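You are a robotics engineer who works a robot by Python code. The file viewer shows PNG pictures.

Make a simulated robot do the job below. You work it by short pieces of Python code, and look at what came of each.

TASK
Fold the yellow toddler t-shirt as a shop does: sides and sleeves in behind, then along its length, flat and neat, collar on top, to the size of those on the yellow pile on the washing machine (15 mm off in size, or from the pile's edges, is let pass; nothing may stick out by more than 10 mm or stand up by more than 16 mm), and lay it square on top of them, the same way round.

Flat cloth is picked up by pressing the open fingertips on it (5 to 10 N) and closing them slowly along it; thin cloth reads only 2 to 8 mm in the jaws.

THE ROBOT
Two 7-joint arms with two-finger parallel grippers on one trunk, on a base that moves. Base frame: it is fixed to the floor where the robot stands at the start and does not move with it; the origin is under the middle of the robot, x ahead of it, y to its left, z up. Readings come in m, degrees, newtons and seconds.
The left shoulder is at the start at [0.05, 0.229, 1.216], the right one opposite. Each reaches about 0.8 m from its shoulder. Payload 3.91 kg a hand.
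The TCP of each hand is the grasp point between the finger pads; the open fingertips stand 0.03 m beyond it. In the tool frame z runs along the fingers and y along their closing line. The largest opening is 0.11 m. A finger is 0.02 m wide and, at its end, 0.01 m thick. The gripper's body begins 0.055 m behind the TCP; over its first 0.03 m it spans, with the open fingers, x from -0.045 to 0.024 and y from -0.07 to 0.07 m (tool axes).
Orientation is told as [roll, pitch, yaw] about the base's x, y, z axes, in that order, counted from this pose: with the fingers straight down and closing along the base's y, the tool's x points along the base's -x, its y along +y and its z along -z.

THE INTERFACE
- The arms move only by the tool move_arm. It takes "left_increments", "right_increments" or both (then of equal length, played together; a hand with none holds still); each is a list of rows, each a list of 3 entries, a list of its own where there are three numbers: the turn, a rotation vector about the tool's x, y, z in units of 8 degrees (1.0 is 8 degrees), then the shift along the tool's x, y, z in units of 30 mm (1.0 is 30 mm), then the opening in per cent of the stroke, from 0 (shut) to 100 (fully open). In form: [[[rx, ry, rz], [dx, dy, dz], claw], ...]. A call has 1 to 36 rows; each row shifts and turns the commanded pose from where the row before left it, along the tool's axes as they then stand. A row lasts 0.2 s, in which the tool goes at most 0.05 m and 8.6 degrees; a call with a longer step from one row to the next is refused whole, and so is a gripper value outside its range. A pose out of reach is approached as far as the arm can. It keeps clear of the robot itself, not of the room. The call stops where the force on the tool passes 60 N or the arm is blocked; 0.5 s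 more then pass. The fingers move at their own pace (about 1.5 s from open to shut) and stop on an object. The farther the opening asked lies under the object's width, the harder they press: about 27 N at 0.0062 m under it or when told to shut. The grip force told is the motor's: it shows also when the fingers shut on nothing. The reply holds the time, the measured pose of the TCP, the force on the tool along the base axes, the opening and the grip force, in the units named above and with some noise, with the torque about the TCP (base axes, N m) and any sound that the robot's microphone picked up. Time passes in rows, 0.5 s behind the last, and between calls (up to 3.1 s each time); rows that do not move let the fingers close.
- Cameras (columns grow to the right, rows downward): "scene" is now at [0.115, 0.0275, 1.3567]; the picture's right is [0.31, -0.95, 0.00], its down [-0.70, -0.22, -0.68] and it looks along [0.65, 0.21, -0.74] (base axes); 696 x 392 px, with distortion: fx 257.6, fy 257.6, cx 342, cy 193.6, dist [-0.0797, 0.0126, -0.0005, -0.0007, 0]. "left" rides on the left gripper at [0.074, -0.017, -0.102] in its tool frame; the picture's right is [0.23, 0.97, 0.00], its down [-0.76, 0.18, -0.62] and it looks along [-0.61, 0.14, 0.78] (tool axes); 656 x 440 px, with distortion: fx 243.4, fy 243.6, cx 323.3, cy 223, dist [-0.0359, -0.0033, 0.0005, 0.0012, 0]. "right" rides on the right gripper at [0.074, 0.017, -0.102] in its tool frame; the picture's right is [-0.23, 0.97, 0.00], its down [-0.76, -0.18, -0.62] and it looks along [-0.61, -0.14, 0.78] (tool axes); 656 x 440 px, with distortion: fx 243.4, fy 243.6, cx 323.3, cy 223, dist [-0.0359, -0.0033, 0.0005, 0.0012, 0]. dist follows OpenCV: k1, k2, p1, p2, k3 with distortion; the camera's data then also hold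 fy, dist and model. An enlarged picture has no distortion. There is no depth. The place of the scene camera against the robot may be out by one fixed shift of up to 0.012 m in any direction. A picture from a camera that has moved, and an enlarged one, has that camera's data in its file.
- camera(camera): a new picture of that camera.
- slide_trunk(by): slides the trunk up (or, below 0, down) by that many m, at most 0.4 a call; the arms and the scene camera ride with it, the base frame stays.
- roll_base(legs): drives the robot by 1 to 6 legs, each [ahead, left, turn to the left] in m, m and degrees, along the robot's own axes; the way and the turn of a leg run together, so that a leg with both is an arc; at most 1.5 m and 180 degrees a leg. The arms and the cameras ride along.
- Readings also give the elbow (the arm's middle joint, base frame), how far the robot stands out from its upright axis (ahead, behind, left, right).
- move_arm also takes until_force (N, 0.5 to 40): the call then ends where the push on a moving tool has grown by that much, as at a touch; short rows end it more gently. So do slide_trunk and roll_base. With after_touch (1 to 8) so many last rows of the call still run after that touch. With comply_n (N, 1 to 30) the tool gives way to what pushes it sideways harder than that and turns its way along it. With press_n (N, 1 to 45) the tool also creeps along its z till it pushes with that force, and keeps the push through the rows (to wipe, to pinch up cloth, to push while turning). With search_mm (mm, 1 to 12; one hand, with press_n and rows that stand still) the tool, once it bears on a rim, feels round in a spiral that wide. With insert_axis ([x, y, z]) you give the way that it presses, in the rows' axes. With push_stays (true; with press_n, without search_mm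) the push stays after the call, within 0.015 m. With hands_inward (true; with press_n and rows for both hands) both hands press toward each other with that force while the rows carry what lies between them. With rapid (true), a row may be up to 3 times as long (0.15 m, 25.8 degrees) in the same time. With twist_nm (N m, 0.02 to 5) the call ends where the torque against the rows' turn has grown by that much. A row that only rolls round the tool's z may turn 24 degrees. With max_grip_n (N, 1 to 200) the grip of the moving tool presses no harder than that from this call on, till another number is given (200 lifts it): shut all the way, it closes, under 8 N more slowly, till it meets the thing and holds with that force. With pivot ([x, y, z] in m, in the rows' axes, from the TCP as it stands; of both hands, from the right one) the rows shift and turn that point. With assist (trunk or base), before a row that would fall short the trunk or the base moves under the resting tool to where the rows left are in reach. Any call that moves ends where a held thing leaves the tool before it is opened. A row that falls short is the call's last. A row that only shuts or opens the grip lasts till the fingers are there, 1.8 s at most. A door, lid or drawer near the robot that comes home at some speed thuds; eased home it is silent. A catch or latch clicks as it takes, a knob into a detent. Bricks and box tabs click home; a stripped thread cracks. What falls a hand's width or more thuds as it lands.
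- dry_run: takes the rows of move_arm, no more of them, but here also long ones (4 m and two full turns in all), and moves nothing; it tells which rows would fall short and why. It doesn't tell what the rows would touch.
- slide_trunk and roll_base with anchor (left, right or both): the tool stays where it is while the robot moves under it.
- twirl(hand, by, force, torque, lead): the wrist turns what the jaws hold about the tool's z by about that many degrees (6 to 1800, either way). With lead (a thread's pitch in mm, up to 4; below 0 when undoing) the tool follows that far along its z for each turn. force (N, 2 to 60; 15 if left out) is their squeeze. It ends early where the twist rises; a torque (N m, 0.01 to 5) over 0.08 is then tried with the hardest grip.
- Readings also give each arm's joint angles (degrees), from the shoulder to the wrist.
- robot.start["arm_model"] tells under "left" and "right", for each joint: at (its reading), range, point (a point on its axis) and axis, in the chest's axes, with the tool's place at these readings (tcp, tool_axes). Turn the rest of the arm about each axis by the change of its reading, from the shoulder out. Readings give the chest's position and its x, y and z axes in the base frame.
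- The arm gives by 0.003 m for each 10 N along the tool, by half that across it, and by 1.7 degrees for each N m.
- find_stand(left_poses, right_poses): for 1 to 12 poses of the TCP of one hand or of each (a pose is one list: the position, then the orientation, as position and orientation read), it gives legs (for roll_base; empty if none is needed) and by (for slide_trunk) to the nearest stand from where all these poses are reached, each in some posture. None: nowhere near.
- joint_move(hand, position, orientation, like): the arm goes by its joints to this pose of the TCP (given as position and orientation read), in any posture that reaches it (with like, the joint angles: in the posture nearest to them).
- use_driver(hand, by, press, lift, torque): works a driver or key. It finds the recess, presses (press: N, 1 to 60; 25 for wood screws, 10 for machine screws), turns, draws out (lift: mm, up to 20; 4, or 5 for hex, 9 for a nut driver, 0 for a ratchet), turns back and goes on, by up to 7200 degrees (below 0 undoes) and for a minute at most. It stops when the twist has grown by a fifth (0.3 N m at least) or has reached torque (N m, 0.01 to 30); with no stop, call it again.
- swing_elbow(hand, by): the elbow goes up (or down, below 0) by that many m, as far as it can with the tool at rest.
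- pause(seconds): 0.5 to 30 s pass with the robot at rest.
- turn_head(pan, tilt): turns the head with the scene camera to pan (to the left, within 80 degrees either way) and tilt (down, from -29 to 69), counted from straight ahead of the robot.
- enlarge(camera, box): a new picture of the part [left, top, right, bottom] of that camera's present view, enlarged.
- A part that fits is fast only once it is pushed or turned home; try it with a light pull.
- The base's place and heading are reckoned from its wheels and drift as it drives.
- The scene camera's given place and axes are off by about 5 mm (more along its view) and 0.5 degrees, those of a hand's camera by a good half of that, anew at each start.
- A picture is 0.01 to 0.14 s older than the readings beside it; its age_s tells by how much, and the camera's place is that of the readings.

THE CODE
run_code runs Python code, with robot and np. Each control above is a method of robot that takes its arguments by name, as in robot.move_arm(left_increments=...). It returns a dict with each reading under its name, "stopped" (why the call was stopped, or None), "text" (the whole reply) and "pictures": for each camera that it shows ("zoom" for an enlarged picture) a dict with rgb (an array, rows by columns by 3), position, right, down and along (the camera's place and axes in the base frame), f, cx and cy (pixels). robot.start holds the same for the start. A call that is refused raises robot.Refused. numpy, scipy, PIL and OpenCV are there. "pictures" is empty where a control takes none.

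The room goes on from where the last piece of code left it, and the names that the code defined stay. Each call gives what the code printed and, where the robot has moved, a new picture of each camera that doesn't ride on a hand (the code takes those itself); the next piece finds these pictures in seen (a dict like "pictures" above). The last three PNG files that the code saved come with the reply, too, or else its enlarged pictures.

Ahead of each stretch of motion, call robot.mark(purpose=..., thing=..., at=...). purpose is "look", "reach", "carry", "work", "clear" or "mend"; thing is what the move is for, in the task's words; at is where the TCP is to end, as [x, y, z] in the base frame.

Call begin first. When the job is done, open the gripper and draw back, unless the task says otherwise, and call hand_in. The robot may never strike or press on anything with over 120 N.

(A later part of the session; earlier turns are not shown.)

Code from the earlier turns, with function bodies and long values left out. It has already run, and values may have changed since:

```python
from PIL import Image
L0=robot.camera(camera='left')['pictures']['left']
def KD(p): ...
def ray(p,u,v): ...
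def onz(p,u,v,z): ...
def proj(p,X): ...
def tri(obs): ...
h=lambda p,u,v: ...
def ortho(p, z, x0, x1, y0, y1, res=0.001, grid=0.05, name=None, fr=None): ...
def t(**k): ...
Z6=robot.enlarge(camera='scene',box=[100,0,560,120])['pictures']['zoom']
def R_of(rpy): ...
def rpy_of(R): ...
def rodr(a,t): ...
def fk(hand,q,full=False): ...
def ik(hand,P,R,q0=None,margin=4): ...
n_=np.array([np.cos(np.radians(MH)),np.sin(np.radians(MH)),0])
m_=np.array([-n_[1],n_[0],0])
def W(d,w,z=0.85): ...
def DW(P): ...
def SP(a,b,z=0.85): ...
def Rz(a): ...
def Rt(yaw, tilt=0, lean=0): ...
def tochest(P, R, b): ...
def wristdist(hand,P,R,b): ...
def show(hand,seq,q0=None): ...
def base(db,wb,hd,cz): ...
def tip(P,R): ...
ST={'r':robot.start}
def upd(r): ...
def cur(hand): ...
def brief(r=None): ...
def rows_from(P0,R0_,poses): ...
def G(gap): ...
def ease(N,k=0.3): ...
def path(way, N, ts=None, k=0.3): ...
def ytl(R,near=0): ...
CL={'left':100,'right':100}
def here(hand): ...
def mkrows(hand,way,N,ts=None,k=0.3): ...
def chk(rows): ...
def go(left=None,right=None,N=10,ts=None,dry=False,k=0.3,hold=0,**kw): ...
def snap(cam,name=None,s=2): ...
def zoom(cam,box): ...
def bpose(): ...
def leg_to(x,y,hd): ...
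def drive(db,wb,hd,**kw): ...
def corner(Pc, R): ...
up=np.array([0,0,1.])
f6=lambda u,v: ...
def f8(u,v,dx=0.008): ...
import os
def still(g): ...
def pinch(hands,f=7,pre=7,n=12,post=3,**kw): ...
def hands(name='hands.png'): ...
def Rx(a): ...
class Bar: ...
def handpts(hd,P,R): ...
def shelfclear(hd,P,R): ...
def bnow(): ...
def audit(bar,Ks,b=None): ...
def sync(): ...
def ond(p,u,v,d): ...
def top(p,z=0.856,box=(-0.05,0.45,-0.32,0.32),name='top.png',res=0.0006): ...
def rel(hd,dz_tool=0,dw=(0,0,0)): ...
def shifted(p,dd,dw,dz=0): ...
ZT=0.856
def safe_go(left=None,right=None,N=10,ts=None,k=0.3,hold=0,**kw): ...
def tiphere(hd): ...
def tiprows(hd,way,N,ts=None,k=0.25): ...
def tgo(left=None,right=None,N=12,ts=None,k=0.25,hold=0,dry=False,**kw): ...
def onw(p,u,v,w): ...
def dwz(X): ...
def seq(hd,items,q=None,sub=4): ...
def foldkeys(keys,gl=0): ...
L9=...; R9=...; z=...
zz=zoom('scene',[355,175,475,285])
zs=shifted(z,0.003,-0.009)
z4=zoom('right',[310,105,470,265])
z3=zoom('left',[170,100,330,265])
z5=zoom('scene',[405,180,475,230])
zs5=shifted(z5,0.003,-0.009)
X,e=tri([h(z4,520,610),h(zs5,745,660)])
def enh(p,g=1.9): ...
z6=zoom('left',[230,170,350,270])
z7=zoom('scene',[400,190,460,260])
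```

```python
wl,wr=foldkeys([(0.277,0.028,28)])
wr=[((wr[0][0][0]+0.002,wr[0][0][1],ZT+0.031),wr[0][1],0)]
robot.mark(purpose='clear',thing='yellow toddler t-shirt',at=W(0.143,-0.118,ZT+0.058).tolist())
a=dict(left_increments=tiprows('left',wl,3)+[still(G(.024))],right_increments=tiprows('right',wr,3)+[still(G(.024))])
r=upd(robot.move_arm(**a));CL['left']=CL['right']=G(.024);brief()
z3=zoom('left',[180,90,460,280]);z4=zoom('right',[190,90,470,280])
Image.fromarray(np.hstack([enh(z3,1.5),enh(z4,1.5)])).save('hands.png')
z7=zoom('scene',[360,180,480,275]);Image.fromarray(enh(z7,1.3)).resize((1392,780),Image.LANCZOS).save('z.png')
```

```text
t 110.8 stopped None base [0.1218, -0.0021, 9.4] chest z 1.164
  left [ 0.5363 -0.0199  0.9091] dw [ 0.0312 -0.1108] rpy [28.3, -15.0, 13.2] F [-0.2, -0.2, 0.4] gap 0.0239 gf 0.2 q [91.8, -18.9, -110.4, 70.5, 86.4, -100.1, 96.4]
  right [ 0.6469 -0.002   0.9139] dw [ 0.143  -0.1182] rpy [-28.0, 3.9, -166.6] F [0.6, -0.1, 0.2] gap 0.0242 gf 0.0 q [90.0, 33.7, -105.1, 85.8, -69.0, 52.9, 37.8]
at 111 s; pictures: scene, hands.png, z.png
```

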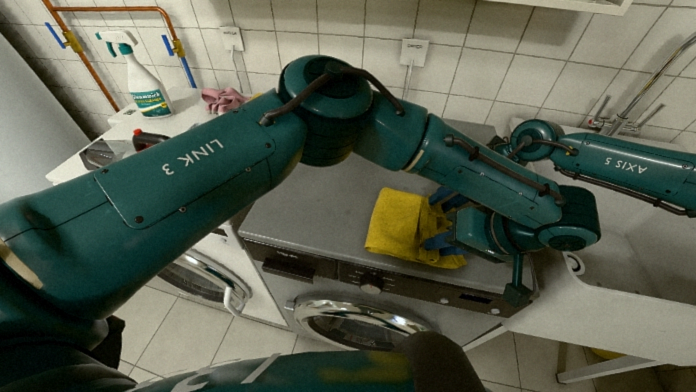

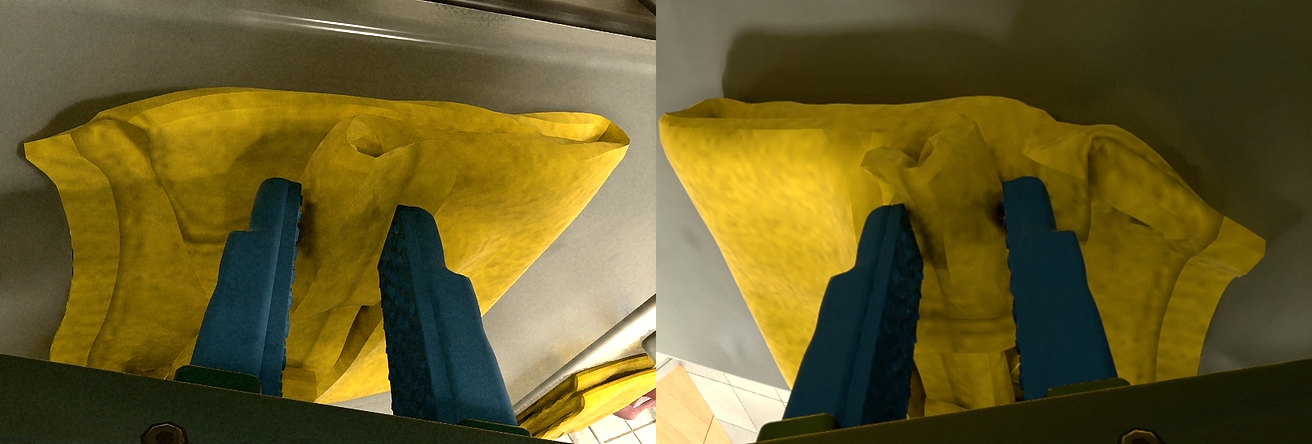

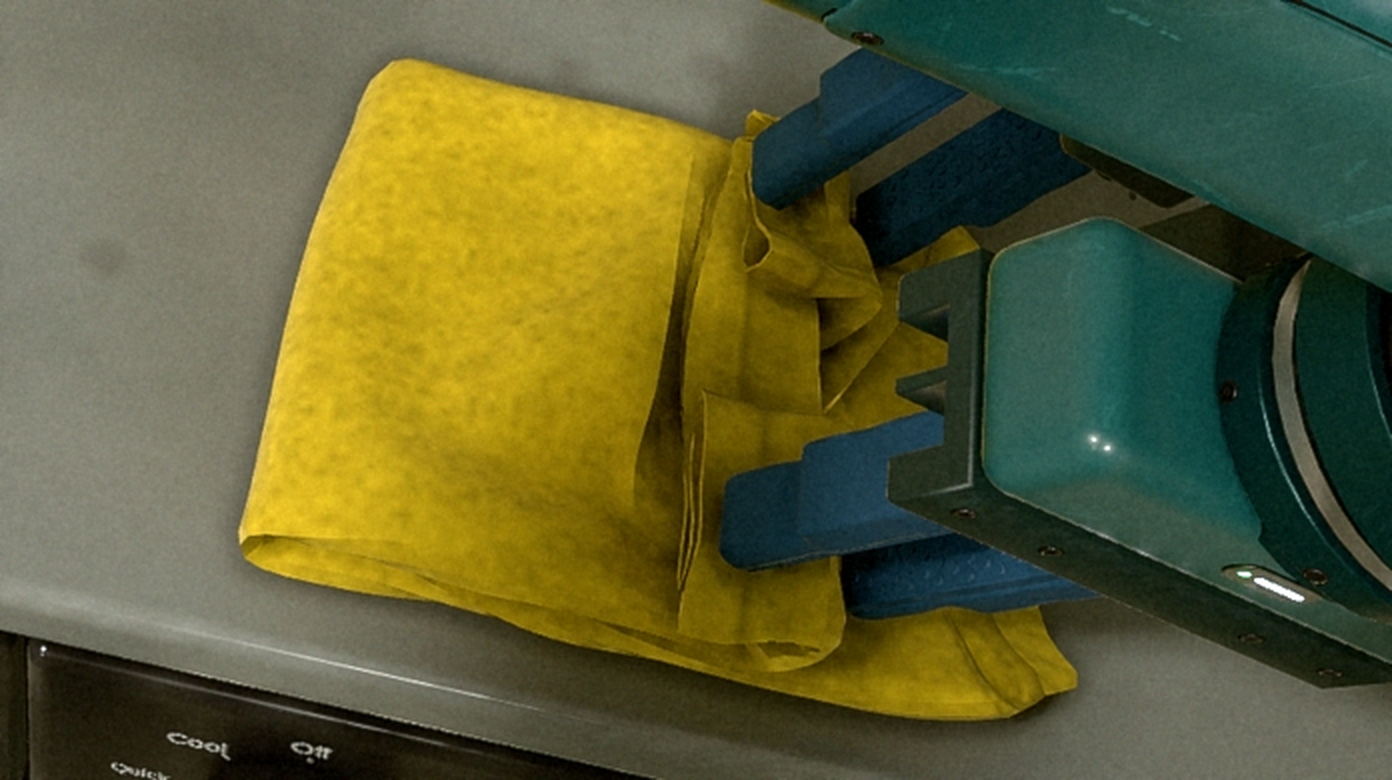

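```python
zs7=shifted(z7,0.003,-0.009)
for nm,obs in(('near flap inner corner R',[h(zs7,705,392),(z4,917-656,353)]),('near flap inner corner L',[h(zs7,705,392),(z3,362,305)]),('near hem corner',[h(zs7,680,628),(z3,455,147)]),('near bend',[h(zs7,835,650),(z3,352,117)]),
   ('far hem corner',[h(zs7,753,112),(z4,866-656,160)]),('far bend',[h(zs7,880,300),(z4,1005-656,330)]),('flap bend',[h(zs7,822,412),(z4,1008-656,352)])):
    X,e=tri(obs);print(nm,dwz(X),e)
# check scene offset with the finger tips
for hd in('left','right'):
    P,R=cur(hd);print(hd,[ (proj(zs7,P+R@np.array([x,y,0.03]))[0]*2).round(0) for x in(-.01,.01) for y in(-.022,.022)])
z8=zoom('left',[280,130,420,260]);Image.fromarray(enh(z8,1.5)).resize((1312,880),Image.LANCZOS).save('z.png')
z9=zoom('right',[240,120,380,270]);Image.fromarray(enh(z9,1.5)).resize((1312,880),Image.LANCZOS).save('z2.png')
```

```text
near flap inner corner R [ 0.0822 -0.073   0.025 ] [0.0082, 0.0082]
near flap inner corner L [ 0.0694 -0.0776  0.0343] [0.0002, 0.0002]
near hem corner [ 0.0071 -0.0754  0.0297] [0.0013, 0.0013]
near bend [ 0.0046 -0.1081  0.0303] [0.003, 0.003]
far hem corner [ 0.1652 -0.0844  0.0391] [0.0027, 0.0027]
far bend [ 0.1109 -0.1155  0.035 ] [0.0047, 0.0047]
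flap bend [ 0.0855 -0.1049  0.0181] [0.0054, 0.0054]
left [array([851., 520.]), array([705., 460.]), array([846., 601.]), array([698., 542.])]
right [array([747., 184.]), array([878., 256.]), array([750., 125.]), array([877., 197.])]
at 111 s; pictures: z.png, z2.png
```

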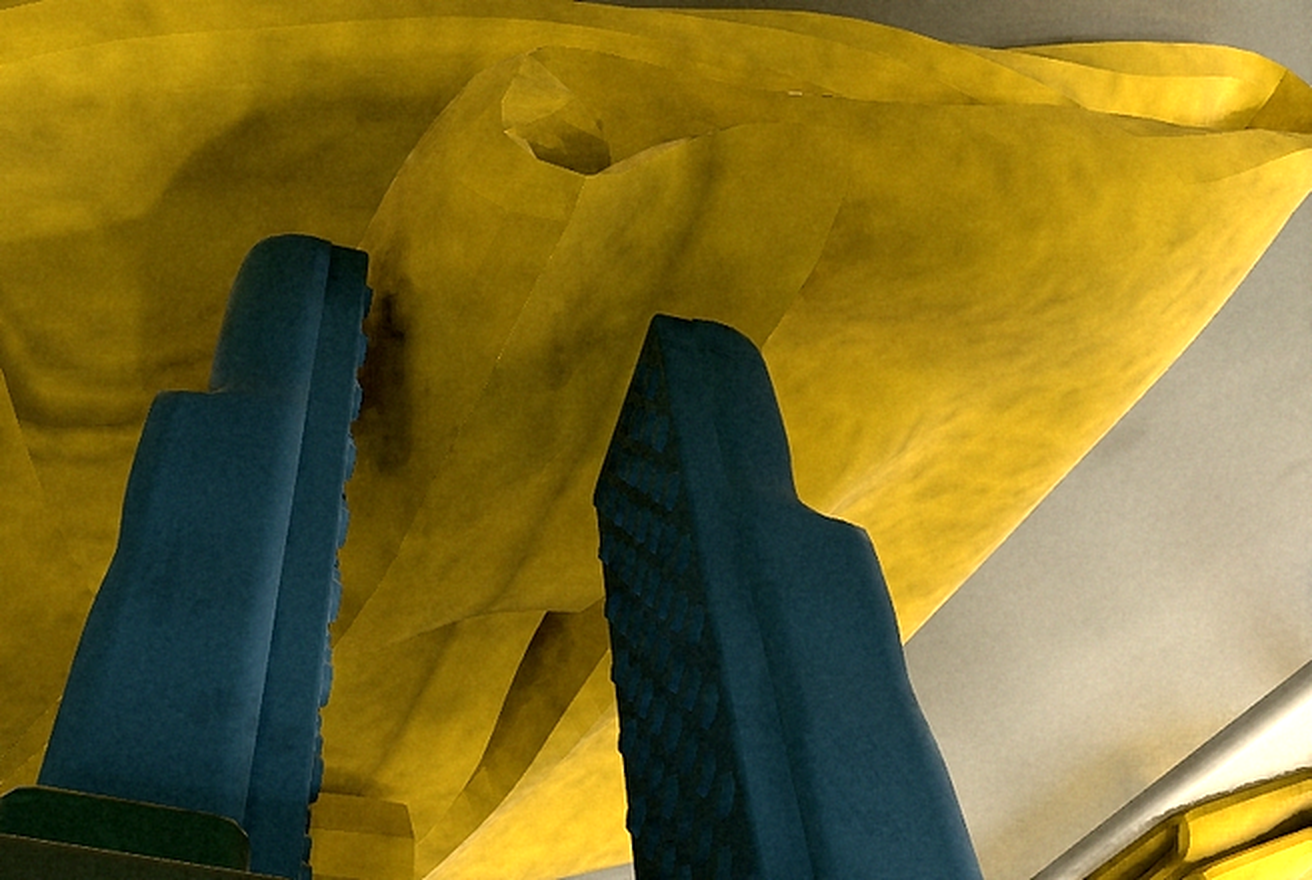

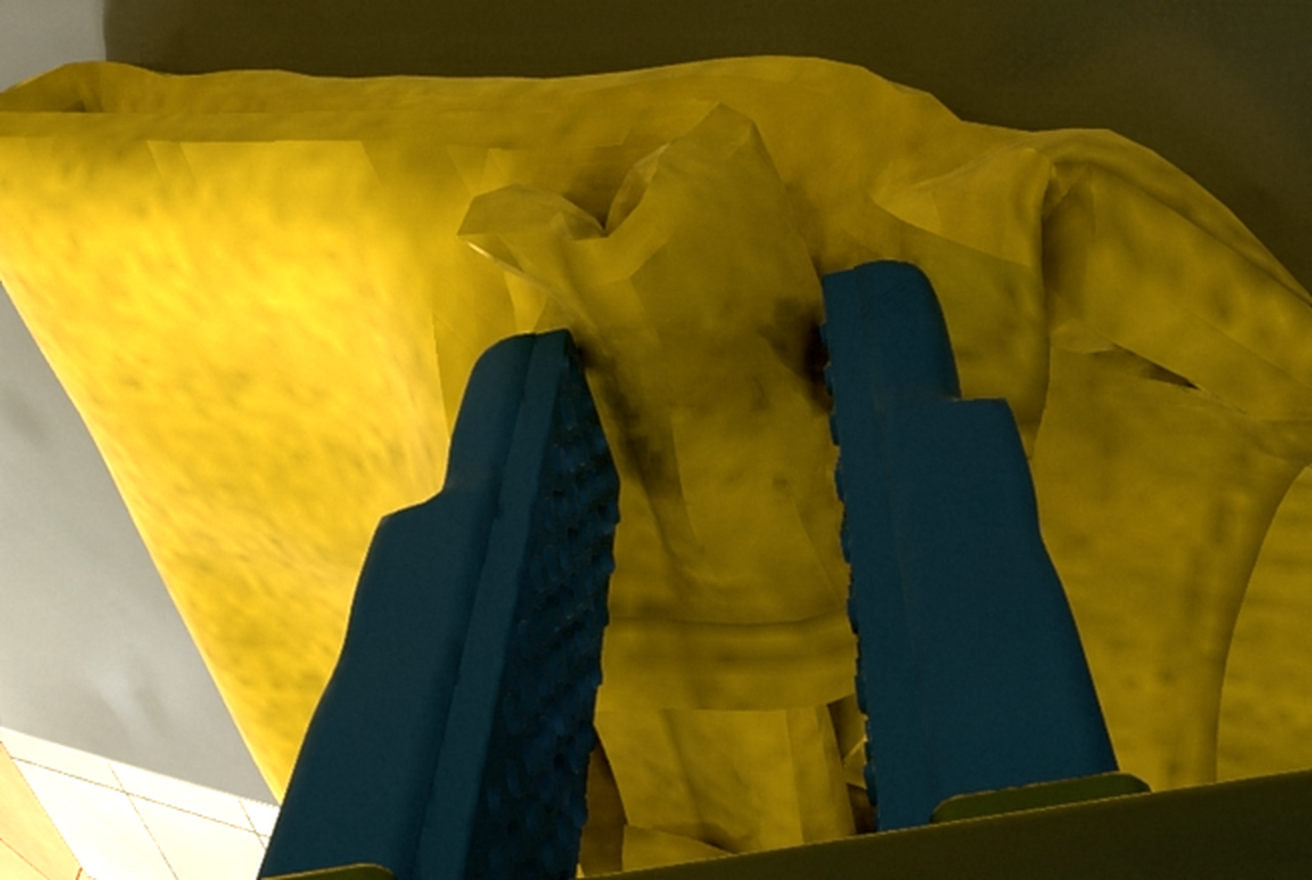

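```python
MB=np.array([n_,m_,up])
def byfinger(F,o,gap,side):
    # F: (d,w,z) of the middle of one fingertip; side=+1/-1 along the tool's y
    y=MB@Rt(*o)[:,1];return (np.array(F,float)-side*(gap/2+0.005)*y,o,G(gap))
o=(-167,-4,-28)
wr=[byfinger((0.144,-0.117,ZT+0.024),o,0.05,1),byfinger((0.145,-0.121,ZT+0.012),o,0.07,1),byfinger((0.164,-0.144,ZT+0.008),o,0.07,1),byfinger((0.164,-0.146,ZT+0.032),o,0.07,1)]
for w in wr: print(w)
robot.mark(purpose='mend',thing='yellow toddler t-shirt',at=W(0.164,-0.125,ZT+0.075).tolist())
if tgo(None,wr,N=15,ts=[0,0.25,0.45,0.8,1],k=0.15):
    z4=zoom('right',[170,70,500,290]);Image.fromarray(enh(z4,1.5)).resize((1312,880),Image.LANCZOS).save('z2.png')
    top(z4,z=0.862,box=(0.05,0.22,-0.22,0.05),name='top.png',res=0.0003);
```

```text
(array([ 0.143 , -0.0905,  0.894 ]), (-167, -4, -28), 45.45454545454546)
(array([ 0.1437, -0.0857,  0.8867]), (-167, -4, -28), 63.63636363636365)
(array([ 0.1627, -0.1087,  0.8827]), (-167, -4, -28), 63.63636363636365)
(array([ 0.1627, -0.1107,  0.9067]), (-167, -4, -28), 63.63636363636365)
t 114.3 stopped None base [0.1218, -0.0021, 9.4] chest z 1.164
  left [ 0.5366 -0.0198  0.9093] dw [ 0.0315 -0.1107] rpy [28.3, -15.0, 13.2] F [-0.2, -0.2, 0.4] gap 0.0239 gf 0.0 q [91.9, -18.9, -110.4, 70.5, 86.4, -100.1, 96.4]
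  right [ 0.6663 -0.0052  0.9331] dw [ 0.1612 -0.1257] rpy [-28.0, 4.1, -167.0] F [0.5, -0.2, -0.2] gap 0.0701 gf 0.0 q [90.8, 33.0, -103.0, 81.7, -67.1, 56.4, 35.5]
at 114 s; pictures: scene, z2.png, top.png
```

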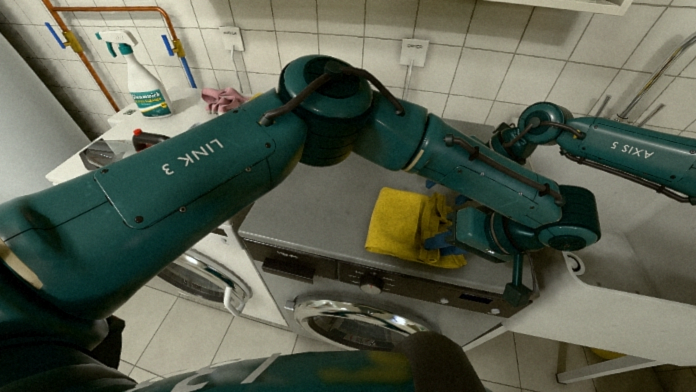

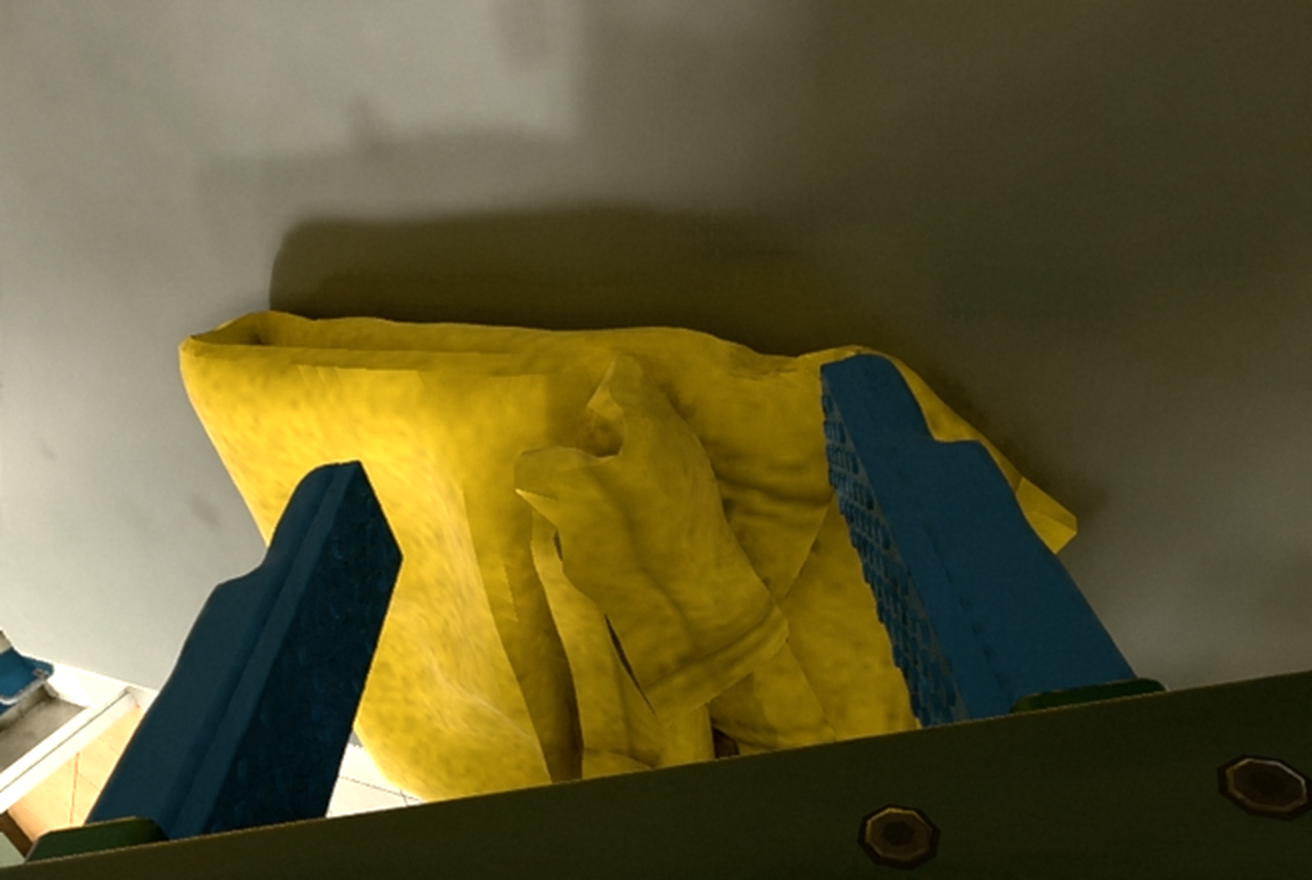

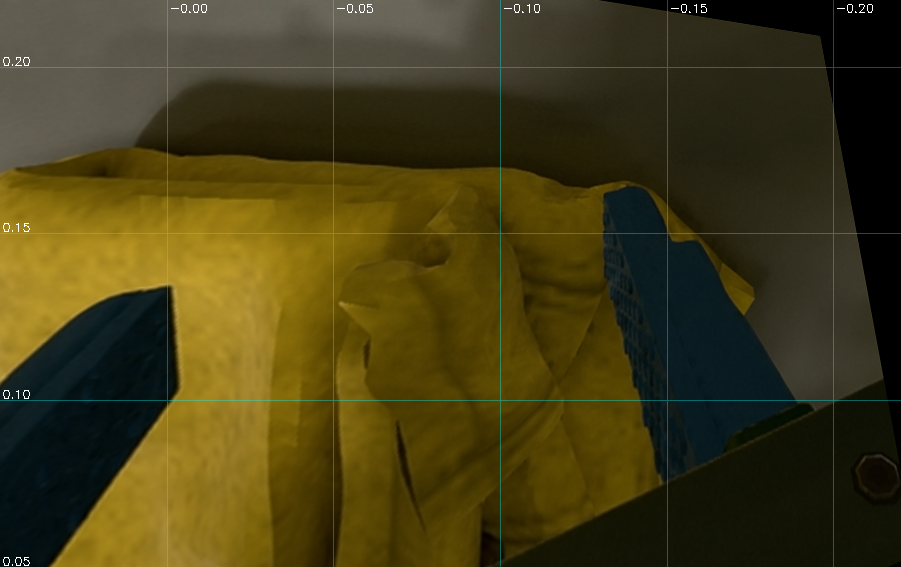

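```python
g=0.045
oR=lambda l:(-167,-4,l);oL=lambda l:(13,15,l)
wr=[byfinger((0.150,-0.052,ZT+0.046),oR(0),g,-1),byfinger((0.147,-0.054,ZT+0.018),oR(16),g,-1),byfinger((0.145,-0.100,ZT+0.018),oR(16),g,-1),byfinger((0.143,-0.150,ZT+0.015),oR(16),g,-1),byfinger((0.143,-0.160,ZT+0.05),oR(10),g,-1)]
wl=[byfinger((0.045,-0.052,ZT+0.046),oL(0),g,1),byfinger((0.045,-0.054,ZT+0.016),oL(-16),g,1),byfinger((0.043,-0.100,ZT+0.017),oL(-16),g,1),byfinger((0.040,-0.150,ZT+0.013),oL(-16),g,1),byfinger((0.040,-0.160,ZT+0.05),oL(-10),g,1)]
robot.mark(purpose='work',thing='yellow toddler t-shirt',at=W(0.143,-0.18,ZT+0.08).tolist())
if tgo(wl,wr,N=26,ts=[0,0.25,0.43,0.64,0.85,1],k=0.12):
    L10,R10=hands()
    z7=zoom('scene',[355,170,485,290]);Image.fromarray(enh(z7,1.2)).resize((1392,780),Image.LANCZOS).save('z.png')
    top(z7,z=0.868,box=(-0.03,0.25,-0.22,0.1),name='top.png',res=0.0003);
```

```text
t 119.9 stopped None base [0.1218, -0.0021, 9.4] chest z 1.1645
  left [ 0.5517 -0.0894  0.9403] dw [ 0.0306 -0.1819] rpy [-10.2, -14.8, 13.2] F [-0.3, 0.0, 0.1] gap 0.0444 gf 0.1 q [90.6, -5.9, -98.4, 87.4, 74.5, -73.5, 99.4]
  right [ 0.658  -0.0642  0.9401] dw [ 0.1398 -0.1813] rpy [10.1, 3.9, -167.3] F [0.4, 0.2, 0.3] gap 0.0442 gf 0.1 q [106.7, 22.3, -121.6, 86.7, -81.3, 72.9, 56.5]
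at 120 s; pictures: scene, hands.png, z.png, top.png
```

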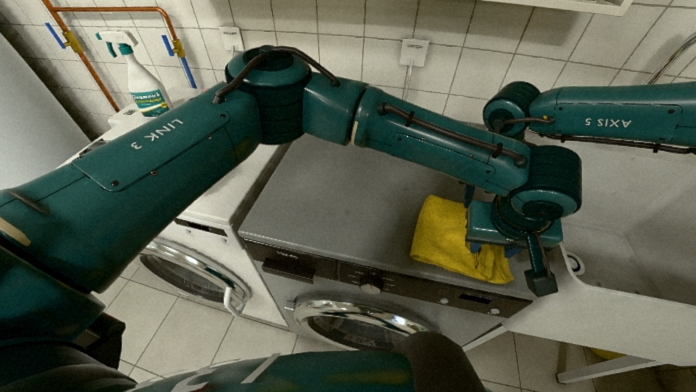

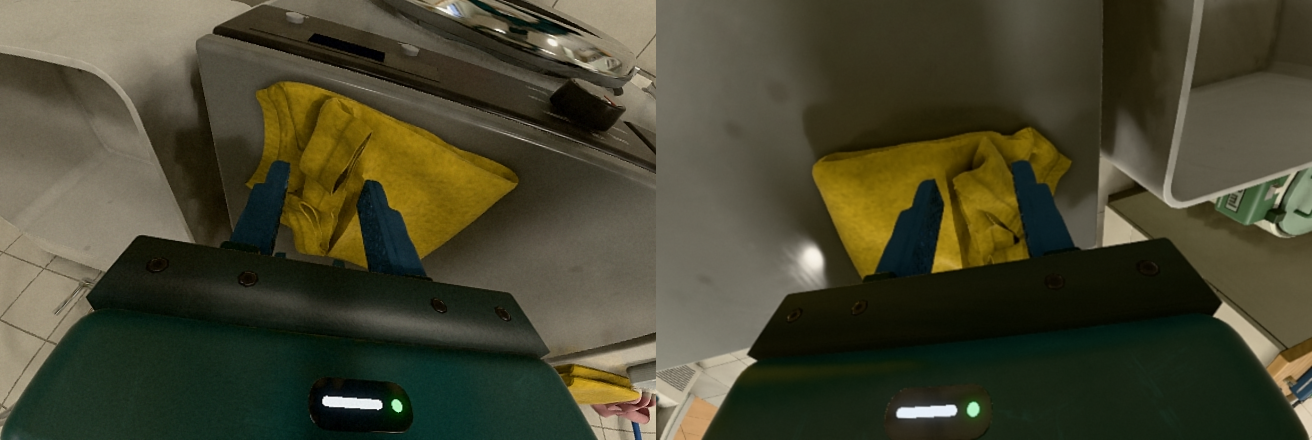

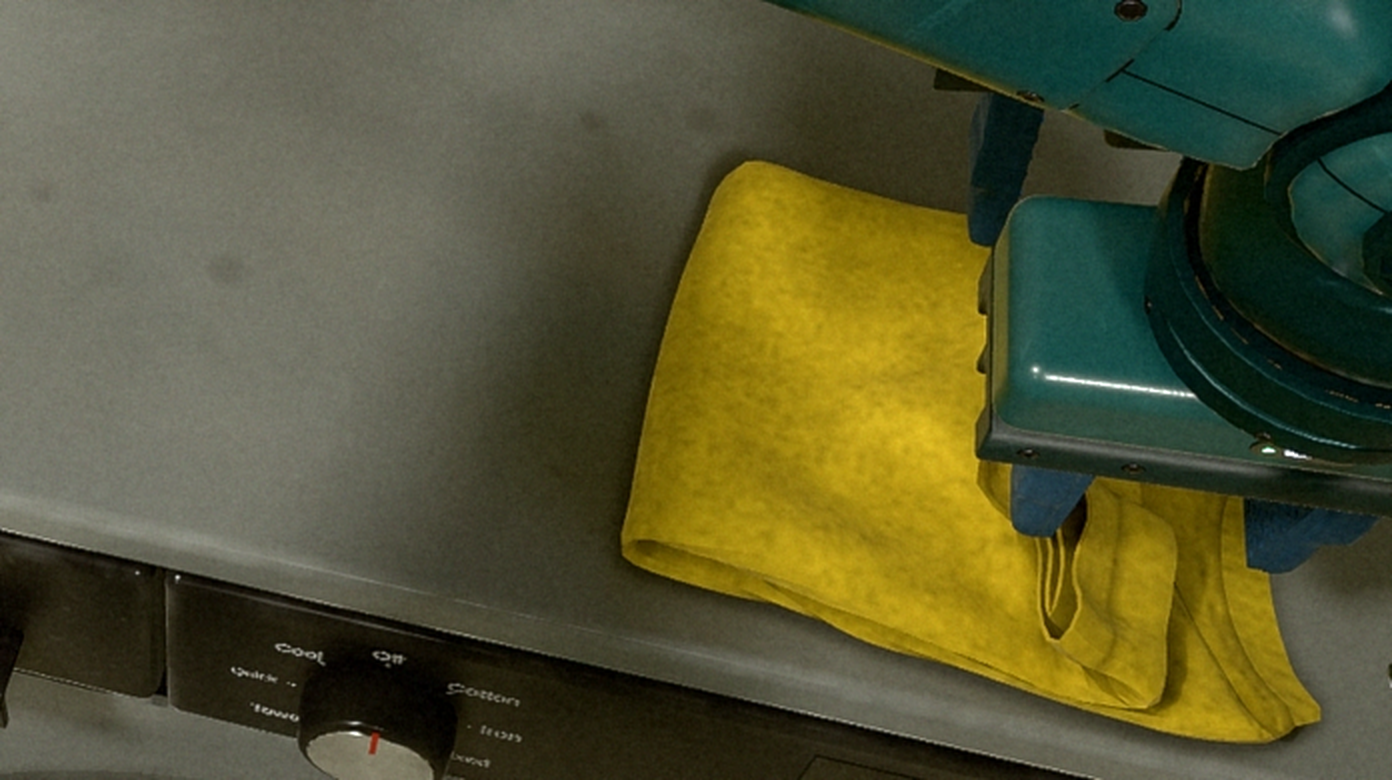

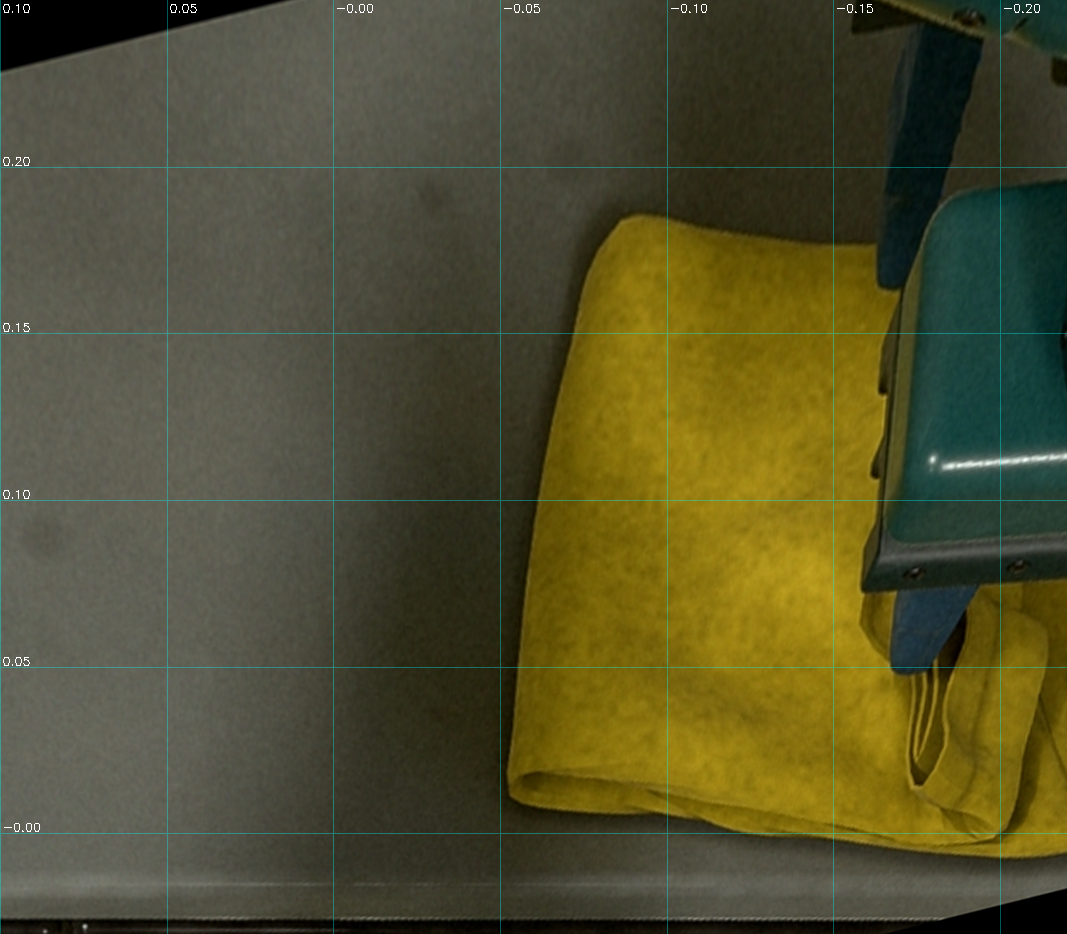

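```python
z3=zoom('left',[230,60,450,280]);z4=zoom('right',[240,110,440,280])
Image.fromarray(np.hstack([enh(z3,1.4),enh(z4,1.4)])).save('hands.png')
for zq,nm in((0.86,'top.png'),(0.88,'top2.png')):
    top(L10,z=zq,box=(-0.03,0.22,-0.31,0.0),name='a.png',res=0.00045);top(R10,z=zq,box=(-0.03,0.22,-0.31,0.0),name='b.png',res=0.00045)
    Image.fromarray(np.hstack([np.array(Image.open('a.png')),np.array(Image.open('b.png'))])).save(nm);os.remove('a.png');os.remove('b.png')
zs7=shifted(z7,0.003,-0.009)
X,e=tri([h(zs7,1055,640),(L10,371,132)]);print('near hem corner',dwz(X),e)
X,e=tri([h(zs7,1160,703),(L10,335,97)]);print('near bend',dwz(X),e)
X,e=tri([h(zs7,1320,720),(L10,257,95)]);print('near collar',dwz(X),e)
X,e=tri([h(zs7,624,552),(L10,518,182)]);print('near fold',dwz(X),e)
```

```text
near hem corner [-0.001  -0.1705  0.0449] [0.0017, 0.0017]
near bend [-0.0147 -0.193   0.0482] [0.0018, 0.0018]
near collar [-0.0067 -0.2325  0.0474] [0.004, 0.004]
near fold [ 0.0175 -0.0621  0.0144] [0.003, 0.003]
at 120 s; pictures: hands.png, top.png, top2.png
```

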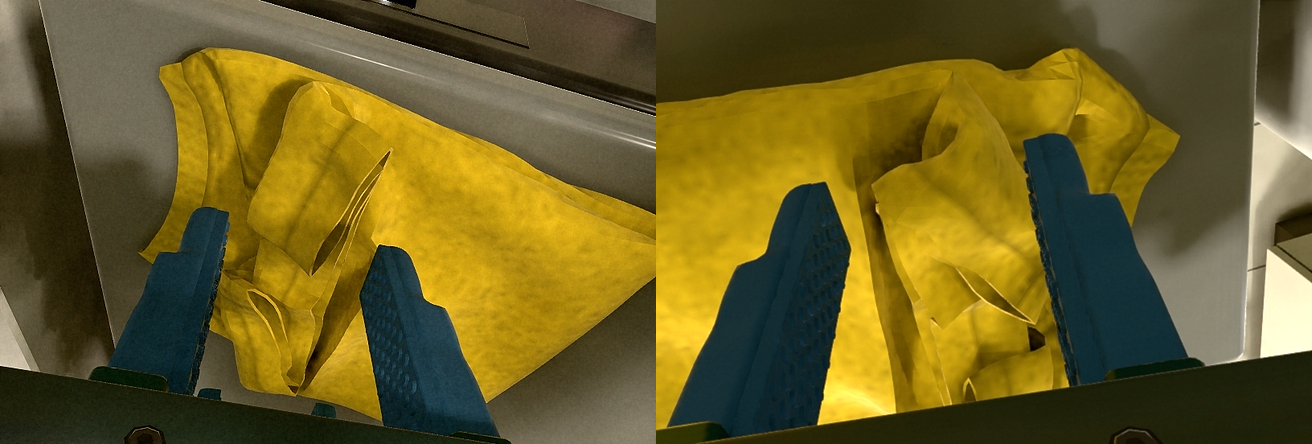

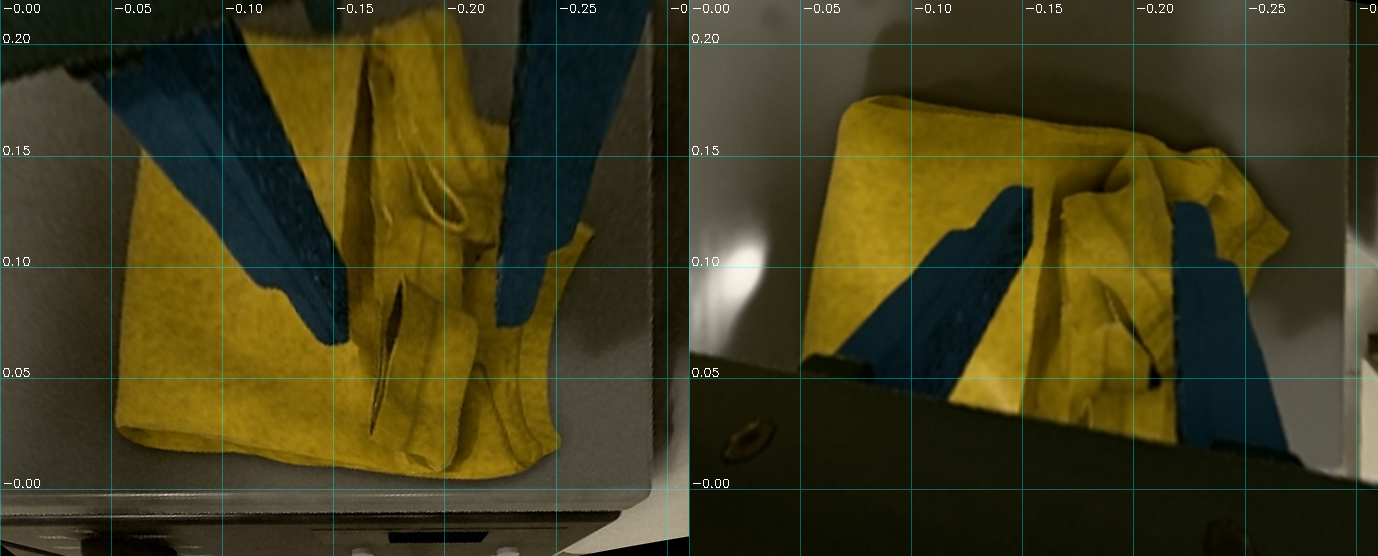

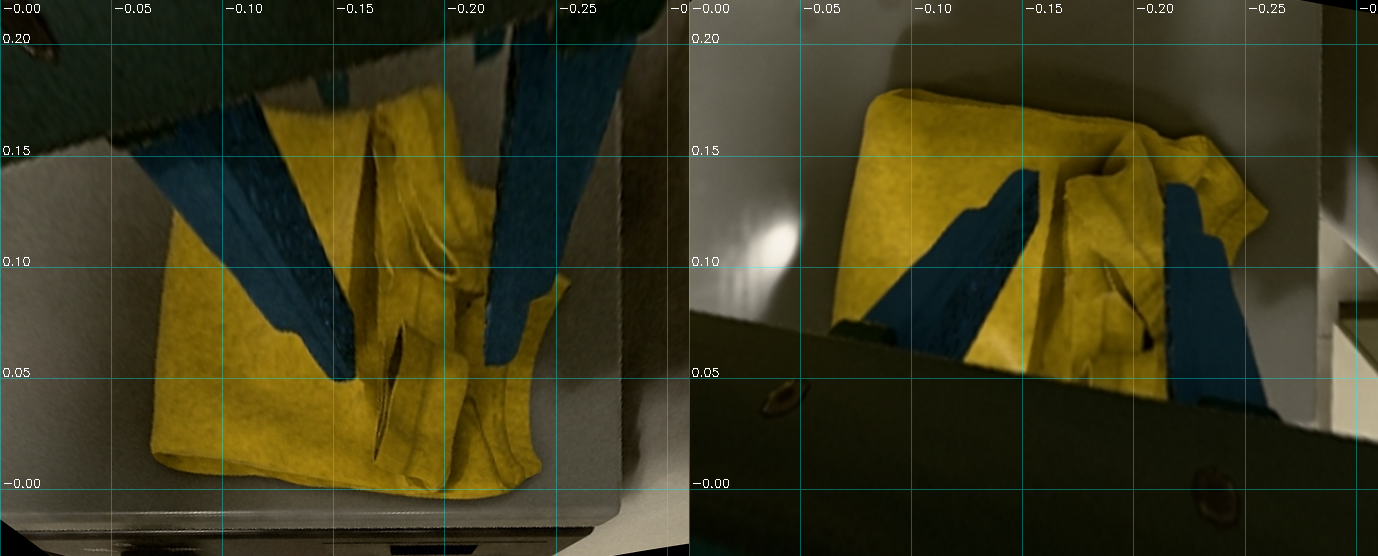

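```python
oR=lambda l:(-174,-4,l);oL=lambda l:(6,15,l)
g=0.004
FL=np.array([0.042,-0.140]);FR=np.array([0.134,-0.147])
wr=[byfinger((*FR,ZT+0.048),oR(8),g,-1),byfinger((*FR,ZT+0.013),oR(8),g,-1)]
wl=[byfinger((*FL,ZT+0.048),oL(-8),g,1),byfinger((*FL,ZT+0.013),oL(-8),g,1)]
robot.mark(purpose='mend',thing='yellow toddler t-shirt',at=W(0.133,-0.152,ZT+0.04).tolist())
if tgo(wl,wr,N=12,ts=[0,0.55,1],k=0.2):
    r=upd(robot.move_arm(left_increments=[still(G(g))]*5,right_increments=[still(G(g))]*5,press_n=4));brief()
    print(tiphere('left'),tiphere('right'))
    z3=zoom('left',[200,40,460,260]);z4=zoom('right',[220,100,460,280])
    Image.fromarray(np.hstack([enh(z3,1.4),enh(z4,1.4)])).save('hands.png')
```

```text
t 122.9 stopped None base [0.1218, -0.0021, 9.4] chest z 1.1654
  left [ 0.5466 -0.0496  0.8982] dw [ 0.0345 -0.142 ] rpy [-8.1, -15.0, 6.0] F [-0.2, -0.3, 0.6] gap 0.0039 gf 0.0 q [87.4, 0.5, -102.9, 92.9, 70.8, -69.6, 93.4]
  right [ 0.6426 -0.0347  0.8997] dw [ 0.1314 -0.1491] rpy [8.0, 4.1, -174.0] F [0.3, -0.2, 1.6] gap 0.0038 gf 0.1 q [102.4, 17.8, -122.9, 85.2, -81.9, 68.5, 66.9]
t 124.4 stopped None base [0.1218, -0.0021, 9.4] chest z 1.1655
  left [ 0.5472 -0.05    0.8941] dw [ 0.035  -0.1425] rpy [-8.1, -15.0, 6.0] F [-0.4, -0.2, 1.8] gap 0.0039 gf 0.1 q [86.9, 0.3, -103.2, 92.4, 70.4, -69.3, 93.2]
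  right [ 0.6428 -0.0346  0.8973] dw [ 0.1316 -0.149 ] rpy [8.0, 4.1, -174.1] F [0.6, -0.3, 2.9] gap 0.0036 gf 0.0 q [102.1, 17.7, -123.0, 85.1, -82.1, 68.2, 66.9]
(array([ 0.0421, -0.1477,  0.8654]), array([ 6. , 15. , -8.1]), 3.6363636363636362) (array([ 0.1332, -0.1534,  0.8677]), array([-174.1,   -4.1,    8. ]), 3.6363636363636362)
at 124 s; pictures: scene, hands.png
```

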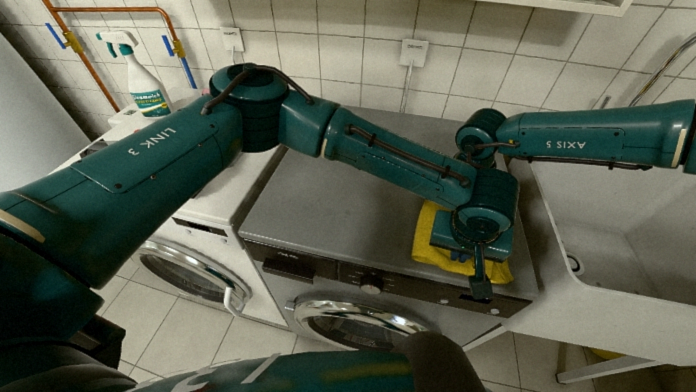

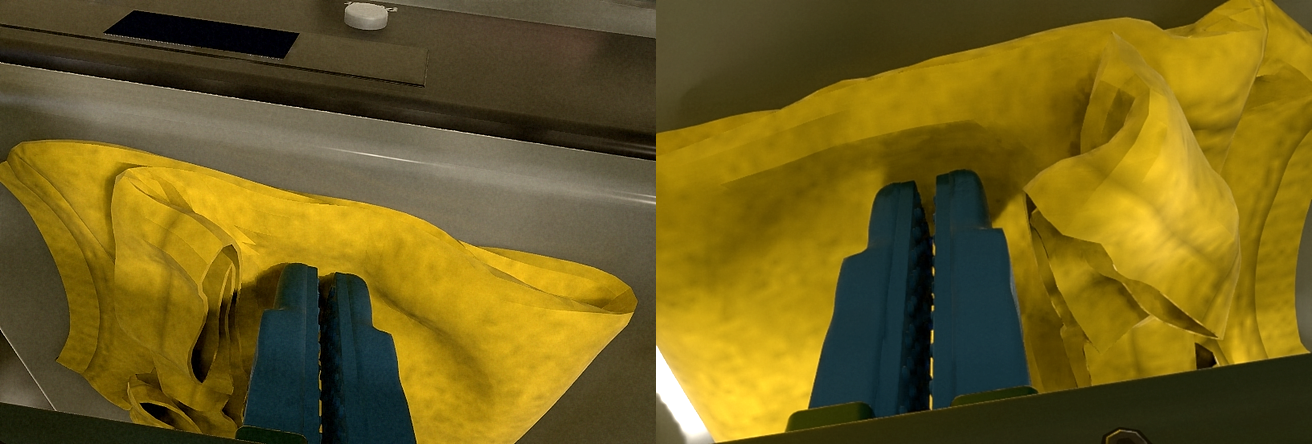

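```python
def fingerpos(hd,side):
    P,R=cur(hd);X=P+0.03*R[:,2]+side*(ST['r'][hd+'_finger_gap']/2+0.005)*R[:,1];return np.r_[DW(X),X[2]]
FLp=fingerpos('left',1)-np.array([0,0,0.0006]);FRp=fingerpos('right',-1)-np.array([0,0,0.0003]);print(FLp,FRp)
def openrows(hd,F,side,ofun,sg,g0,g1,l0,l1,N):
    ps=[]
    for t in np.arange(1,N+1)/N:
        g_=g0+(g1-g0)*t;T,o,c=byfinger(F,ofun(sg*(l0+(l1-l0)*t)),g_,side);R=Rt(*o);ps.append((W(*T)-0.03*R[:,2],R,c))
    return rows_from(*cur(hd),ps)
a=dict(left_increments=openrows('left',FLp,1,oL,-1,0.008,0.086,8,4.5,13),right_increments=openrows('right',FRp,-1,oR,1,0.008,0.086,8,4.5,13))
t_=robot.dry_run(**a)['text'];print(t_)
if 'every row' in t_:
    robot.mark(purpose='mend',thing='yellow toddler t-shirt',at=W(0.128,-0.193,ZT+0.045).tolist())
    r=upd(robot.move_arm(**a));CL['left']=CL['right']=G(0.086);brief()
    L11,R11=hands()
    z7=zoom('scene',[400,180,530,300]);Image.fromarray(enh(z7,1.2)).resize((1392,780),Image.LANCZOS).save('z.png')
```

```text
[ 0.0432 -0.1409  0.8639] [ 0.1341 -0.1468  0.8664]
every row is in reach
t 127.5 stopped None base [0.1218, -0.002, 9.4] chest z 1.1655
  left [ 0.5504 -0.0918  0.8959] dw [ 0.0287 -0.184 ] rpy [-4.3, -15.2, 5.5] F [-0.2, 0.4, 2.2] gap 0.0864 gf 0.4 q [86.5, -9.6, -102.4, 82.2, 72.4, -73.6, 92.0]
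  right [ 0.6472 -0.0763  0.8998] dw [ 0.1266 -0.1907] rpy [4.1, 4.1, -174.0] F [0.0, 0.6, 3.5] gap 0.0857 gf 0.4 q [103.1, 26.8, -123.2, 90.2, -83.2, 65.0, 62.9]
at 127 s; pictures: scene, hands.png, z.png
```

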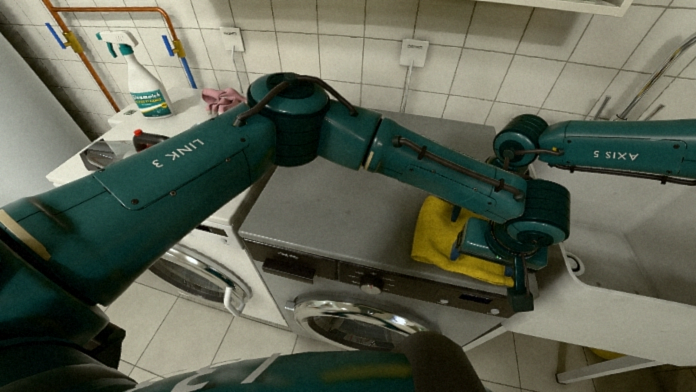

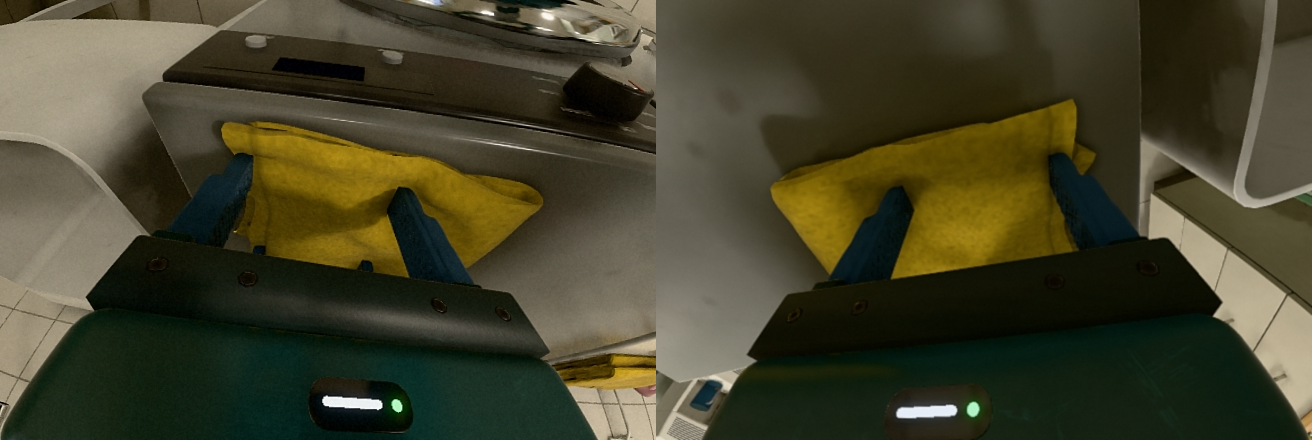

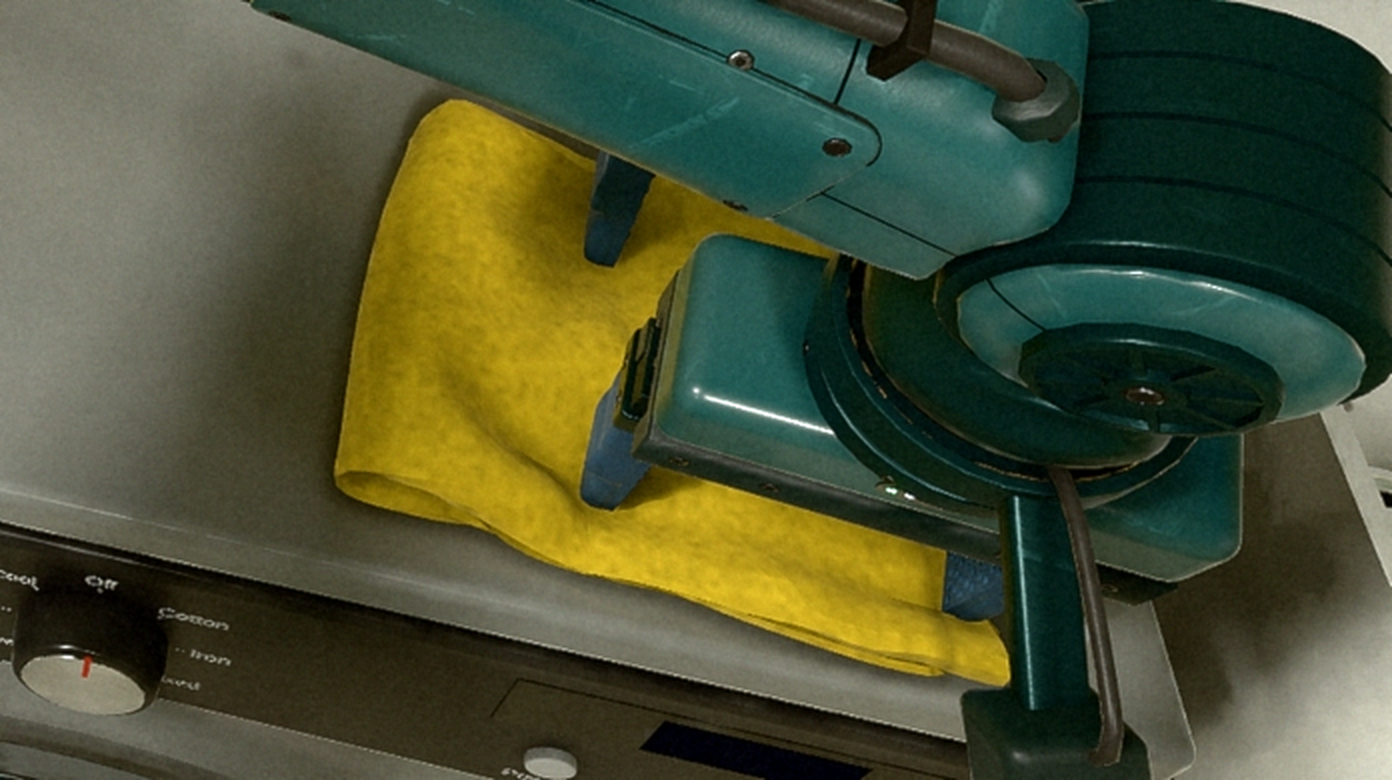

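```python
def pair(z_,box,name,res=0.00045,A=None,B=None):
    top(A or snap('left'),z=z_,box=box,name='a.png',res=res);top(B or snap('right'),z=z_,box=box,name='b.png',res=res)
    Image.fromarray(np.hstack([np.array(Image.open('a.png')),np.array(Image.open('b.png'))])).save(name);os.remove('a.png');os.remove('b.png')
pair(0.866,(-0.03,0.22,-0.31,0.0),'top.png')
Image.fromarray(L0['rgb'][20:300,390:656]).resize((1064,1120),Image.LANCZOS).save('a1.png')
Image.fromarray(Z6['rgb'][150:390,0:300]).resize((1200,960),Image.LANCZOS).save('a2.png')
```

```text
at 127 s; pictures: top.png, a1.png, a2.png
```

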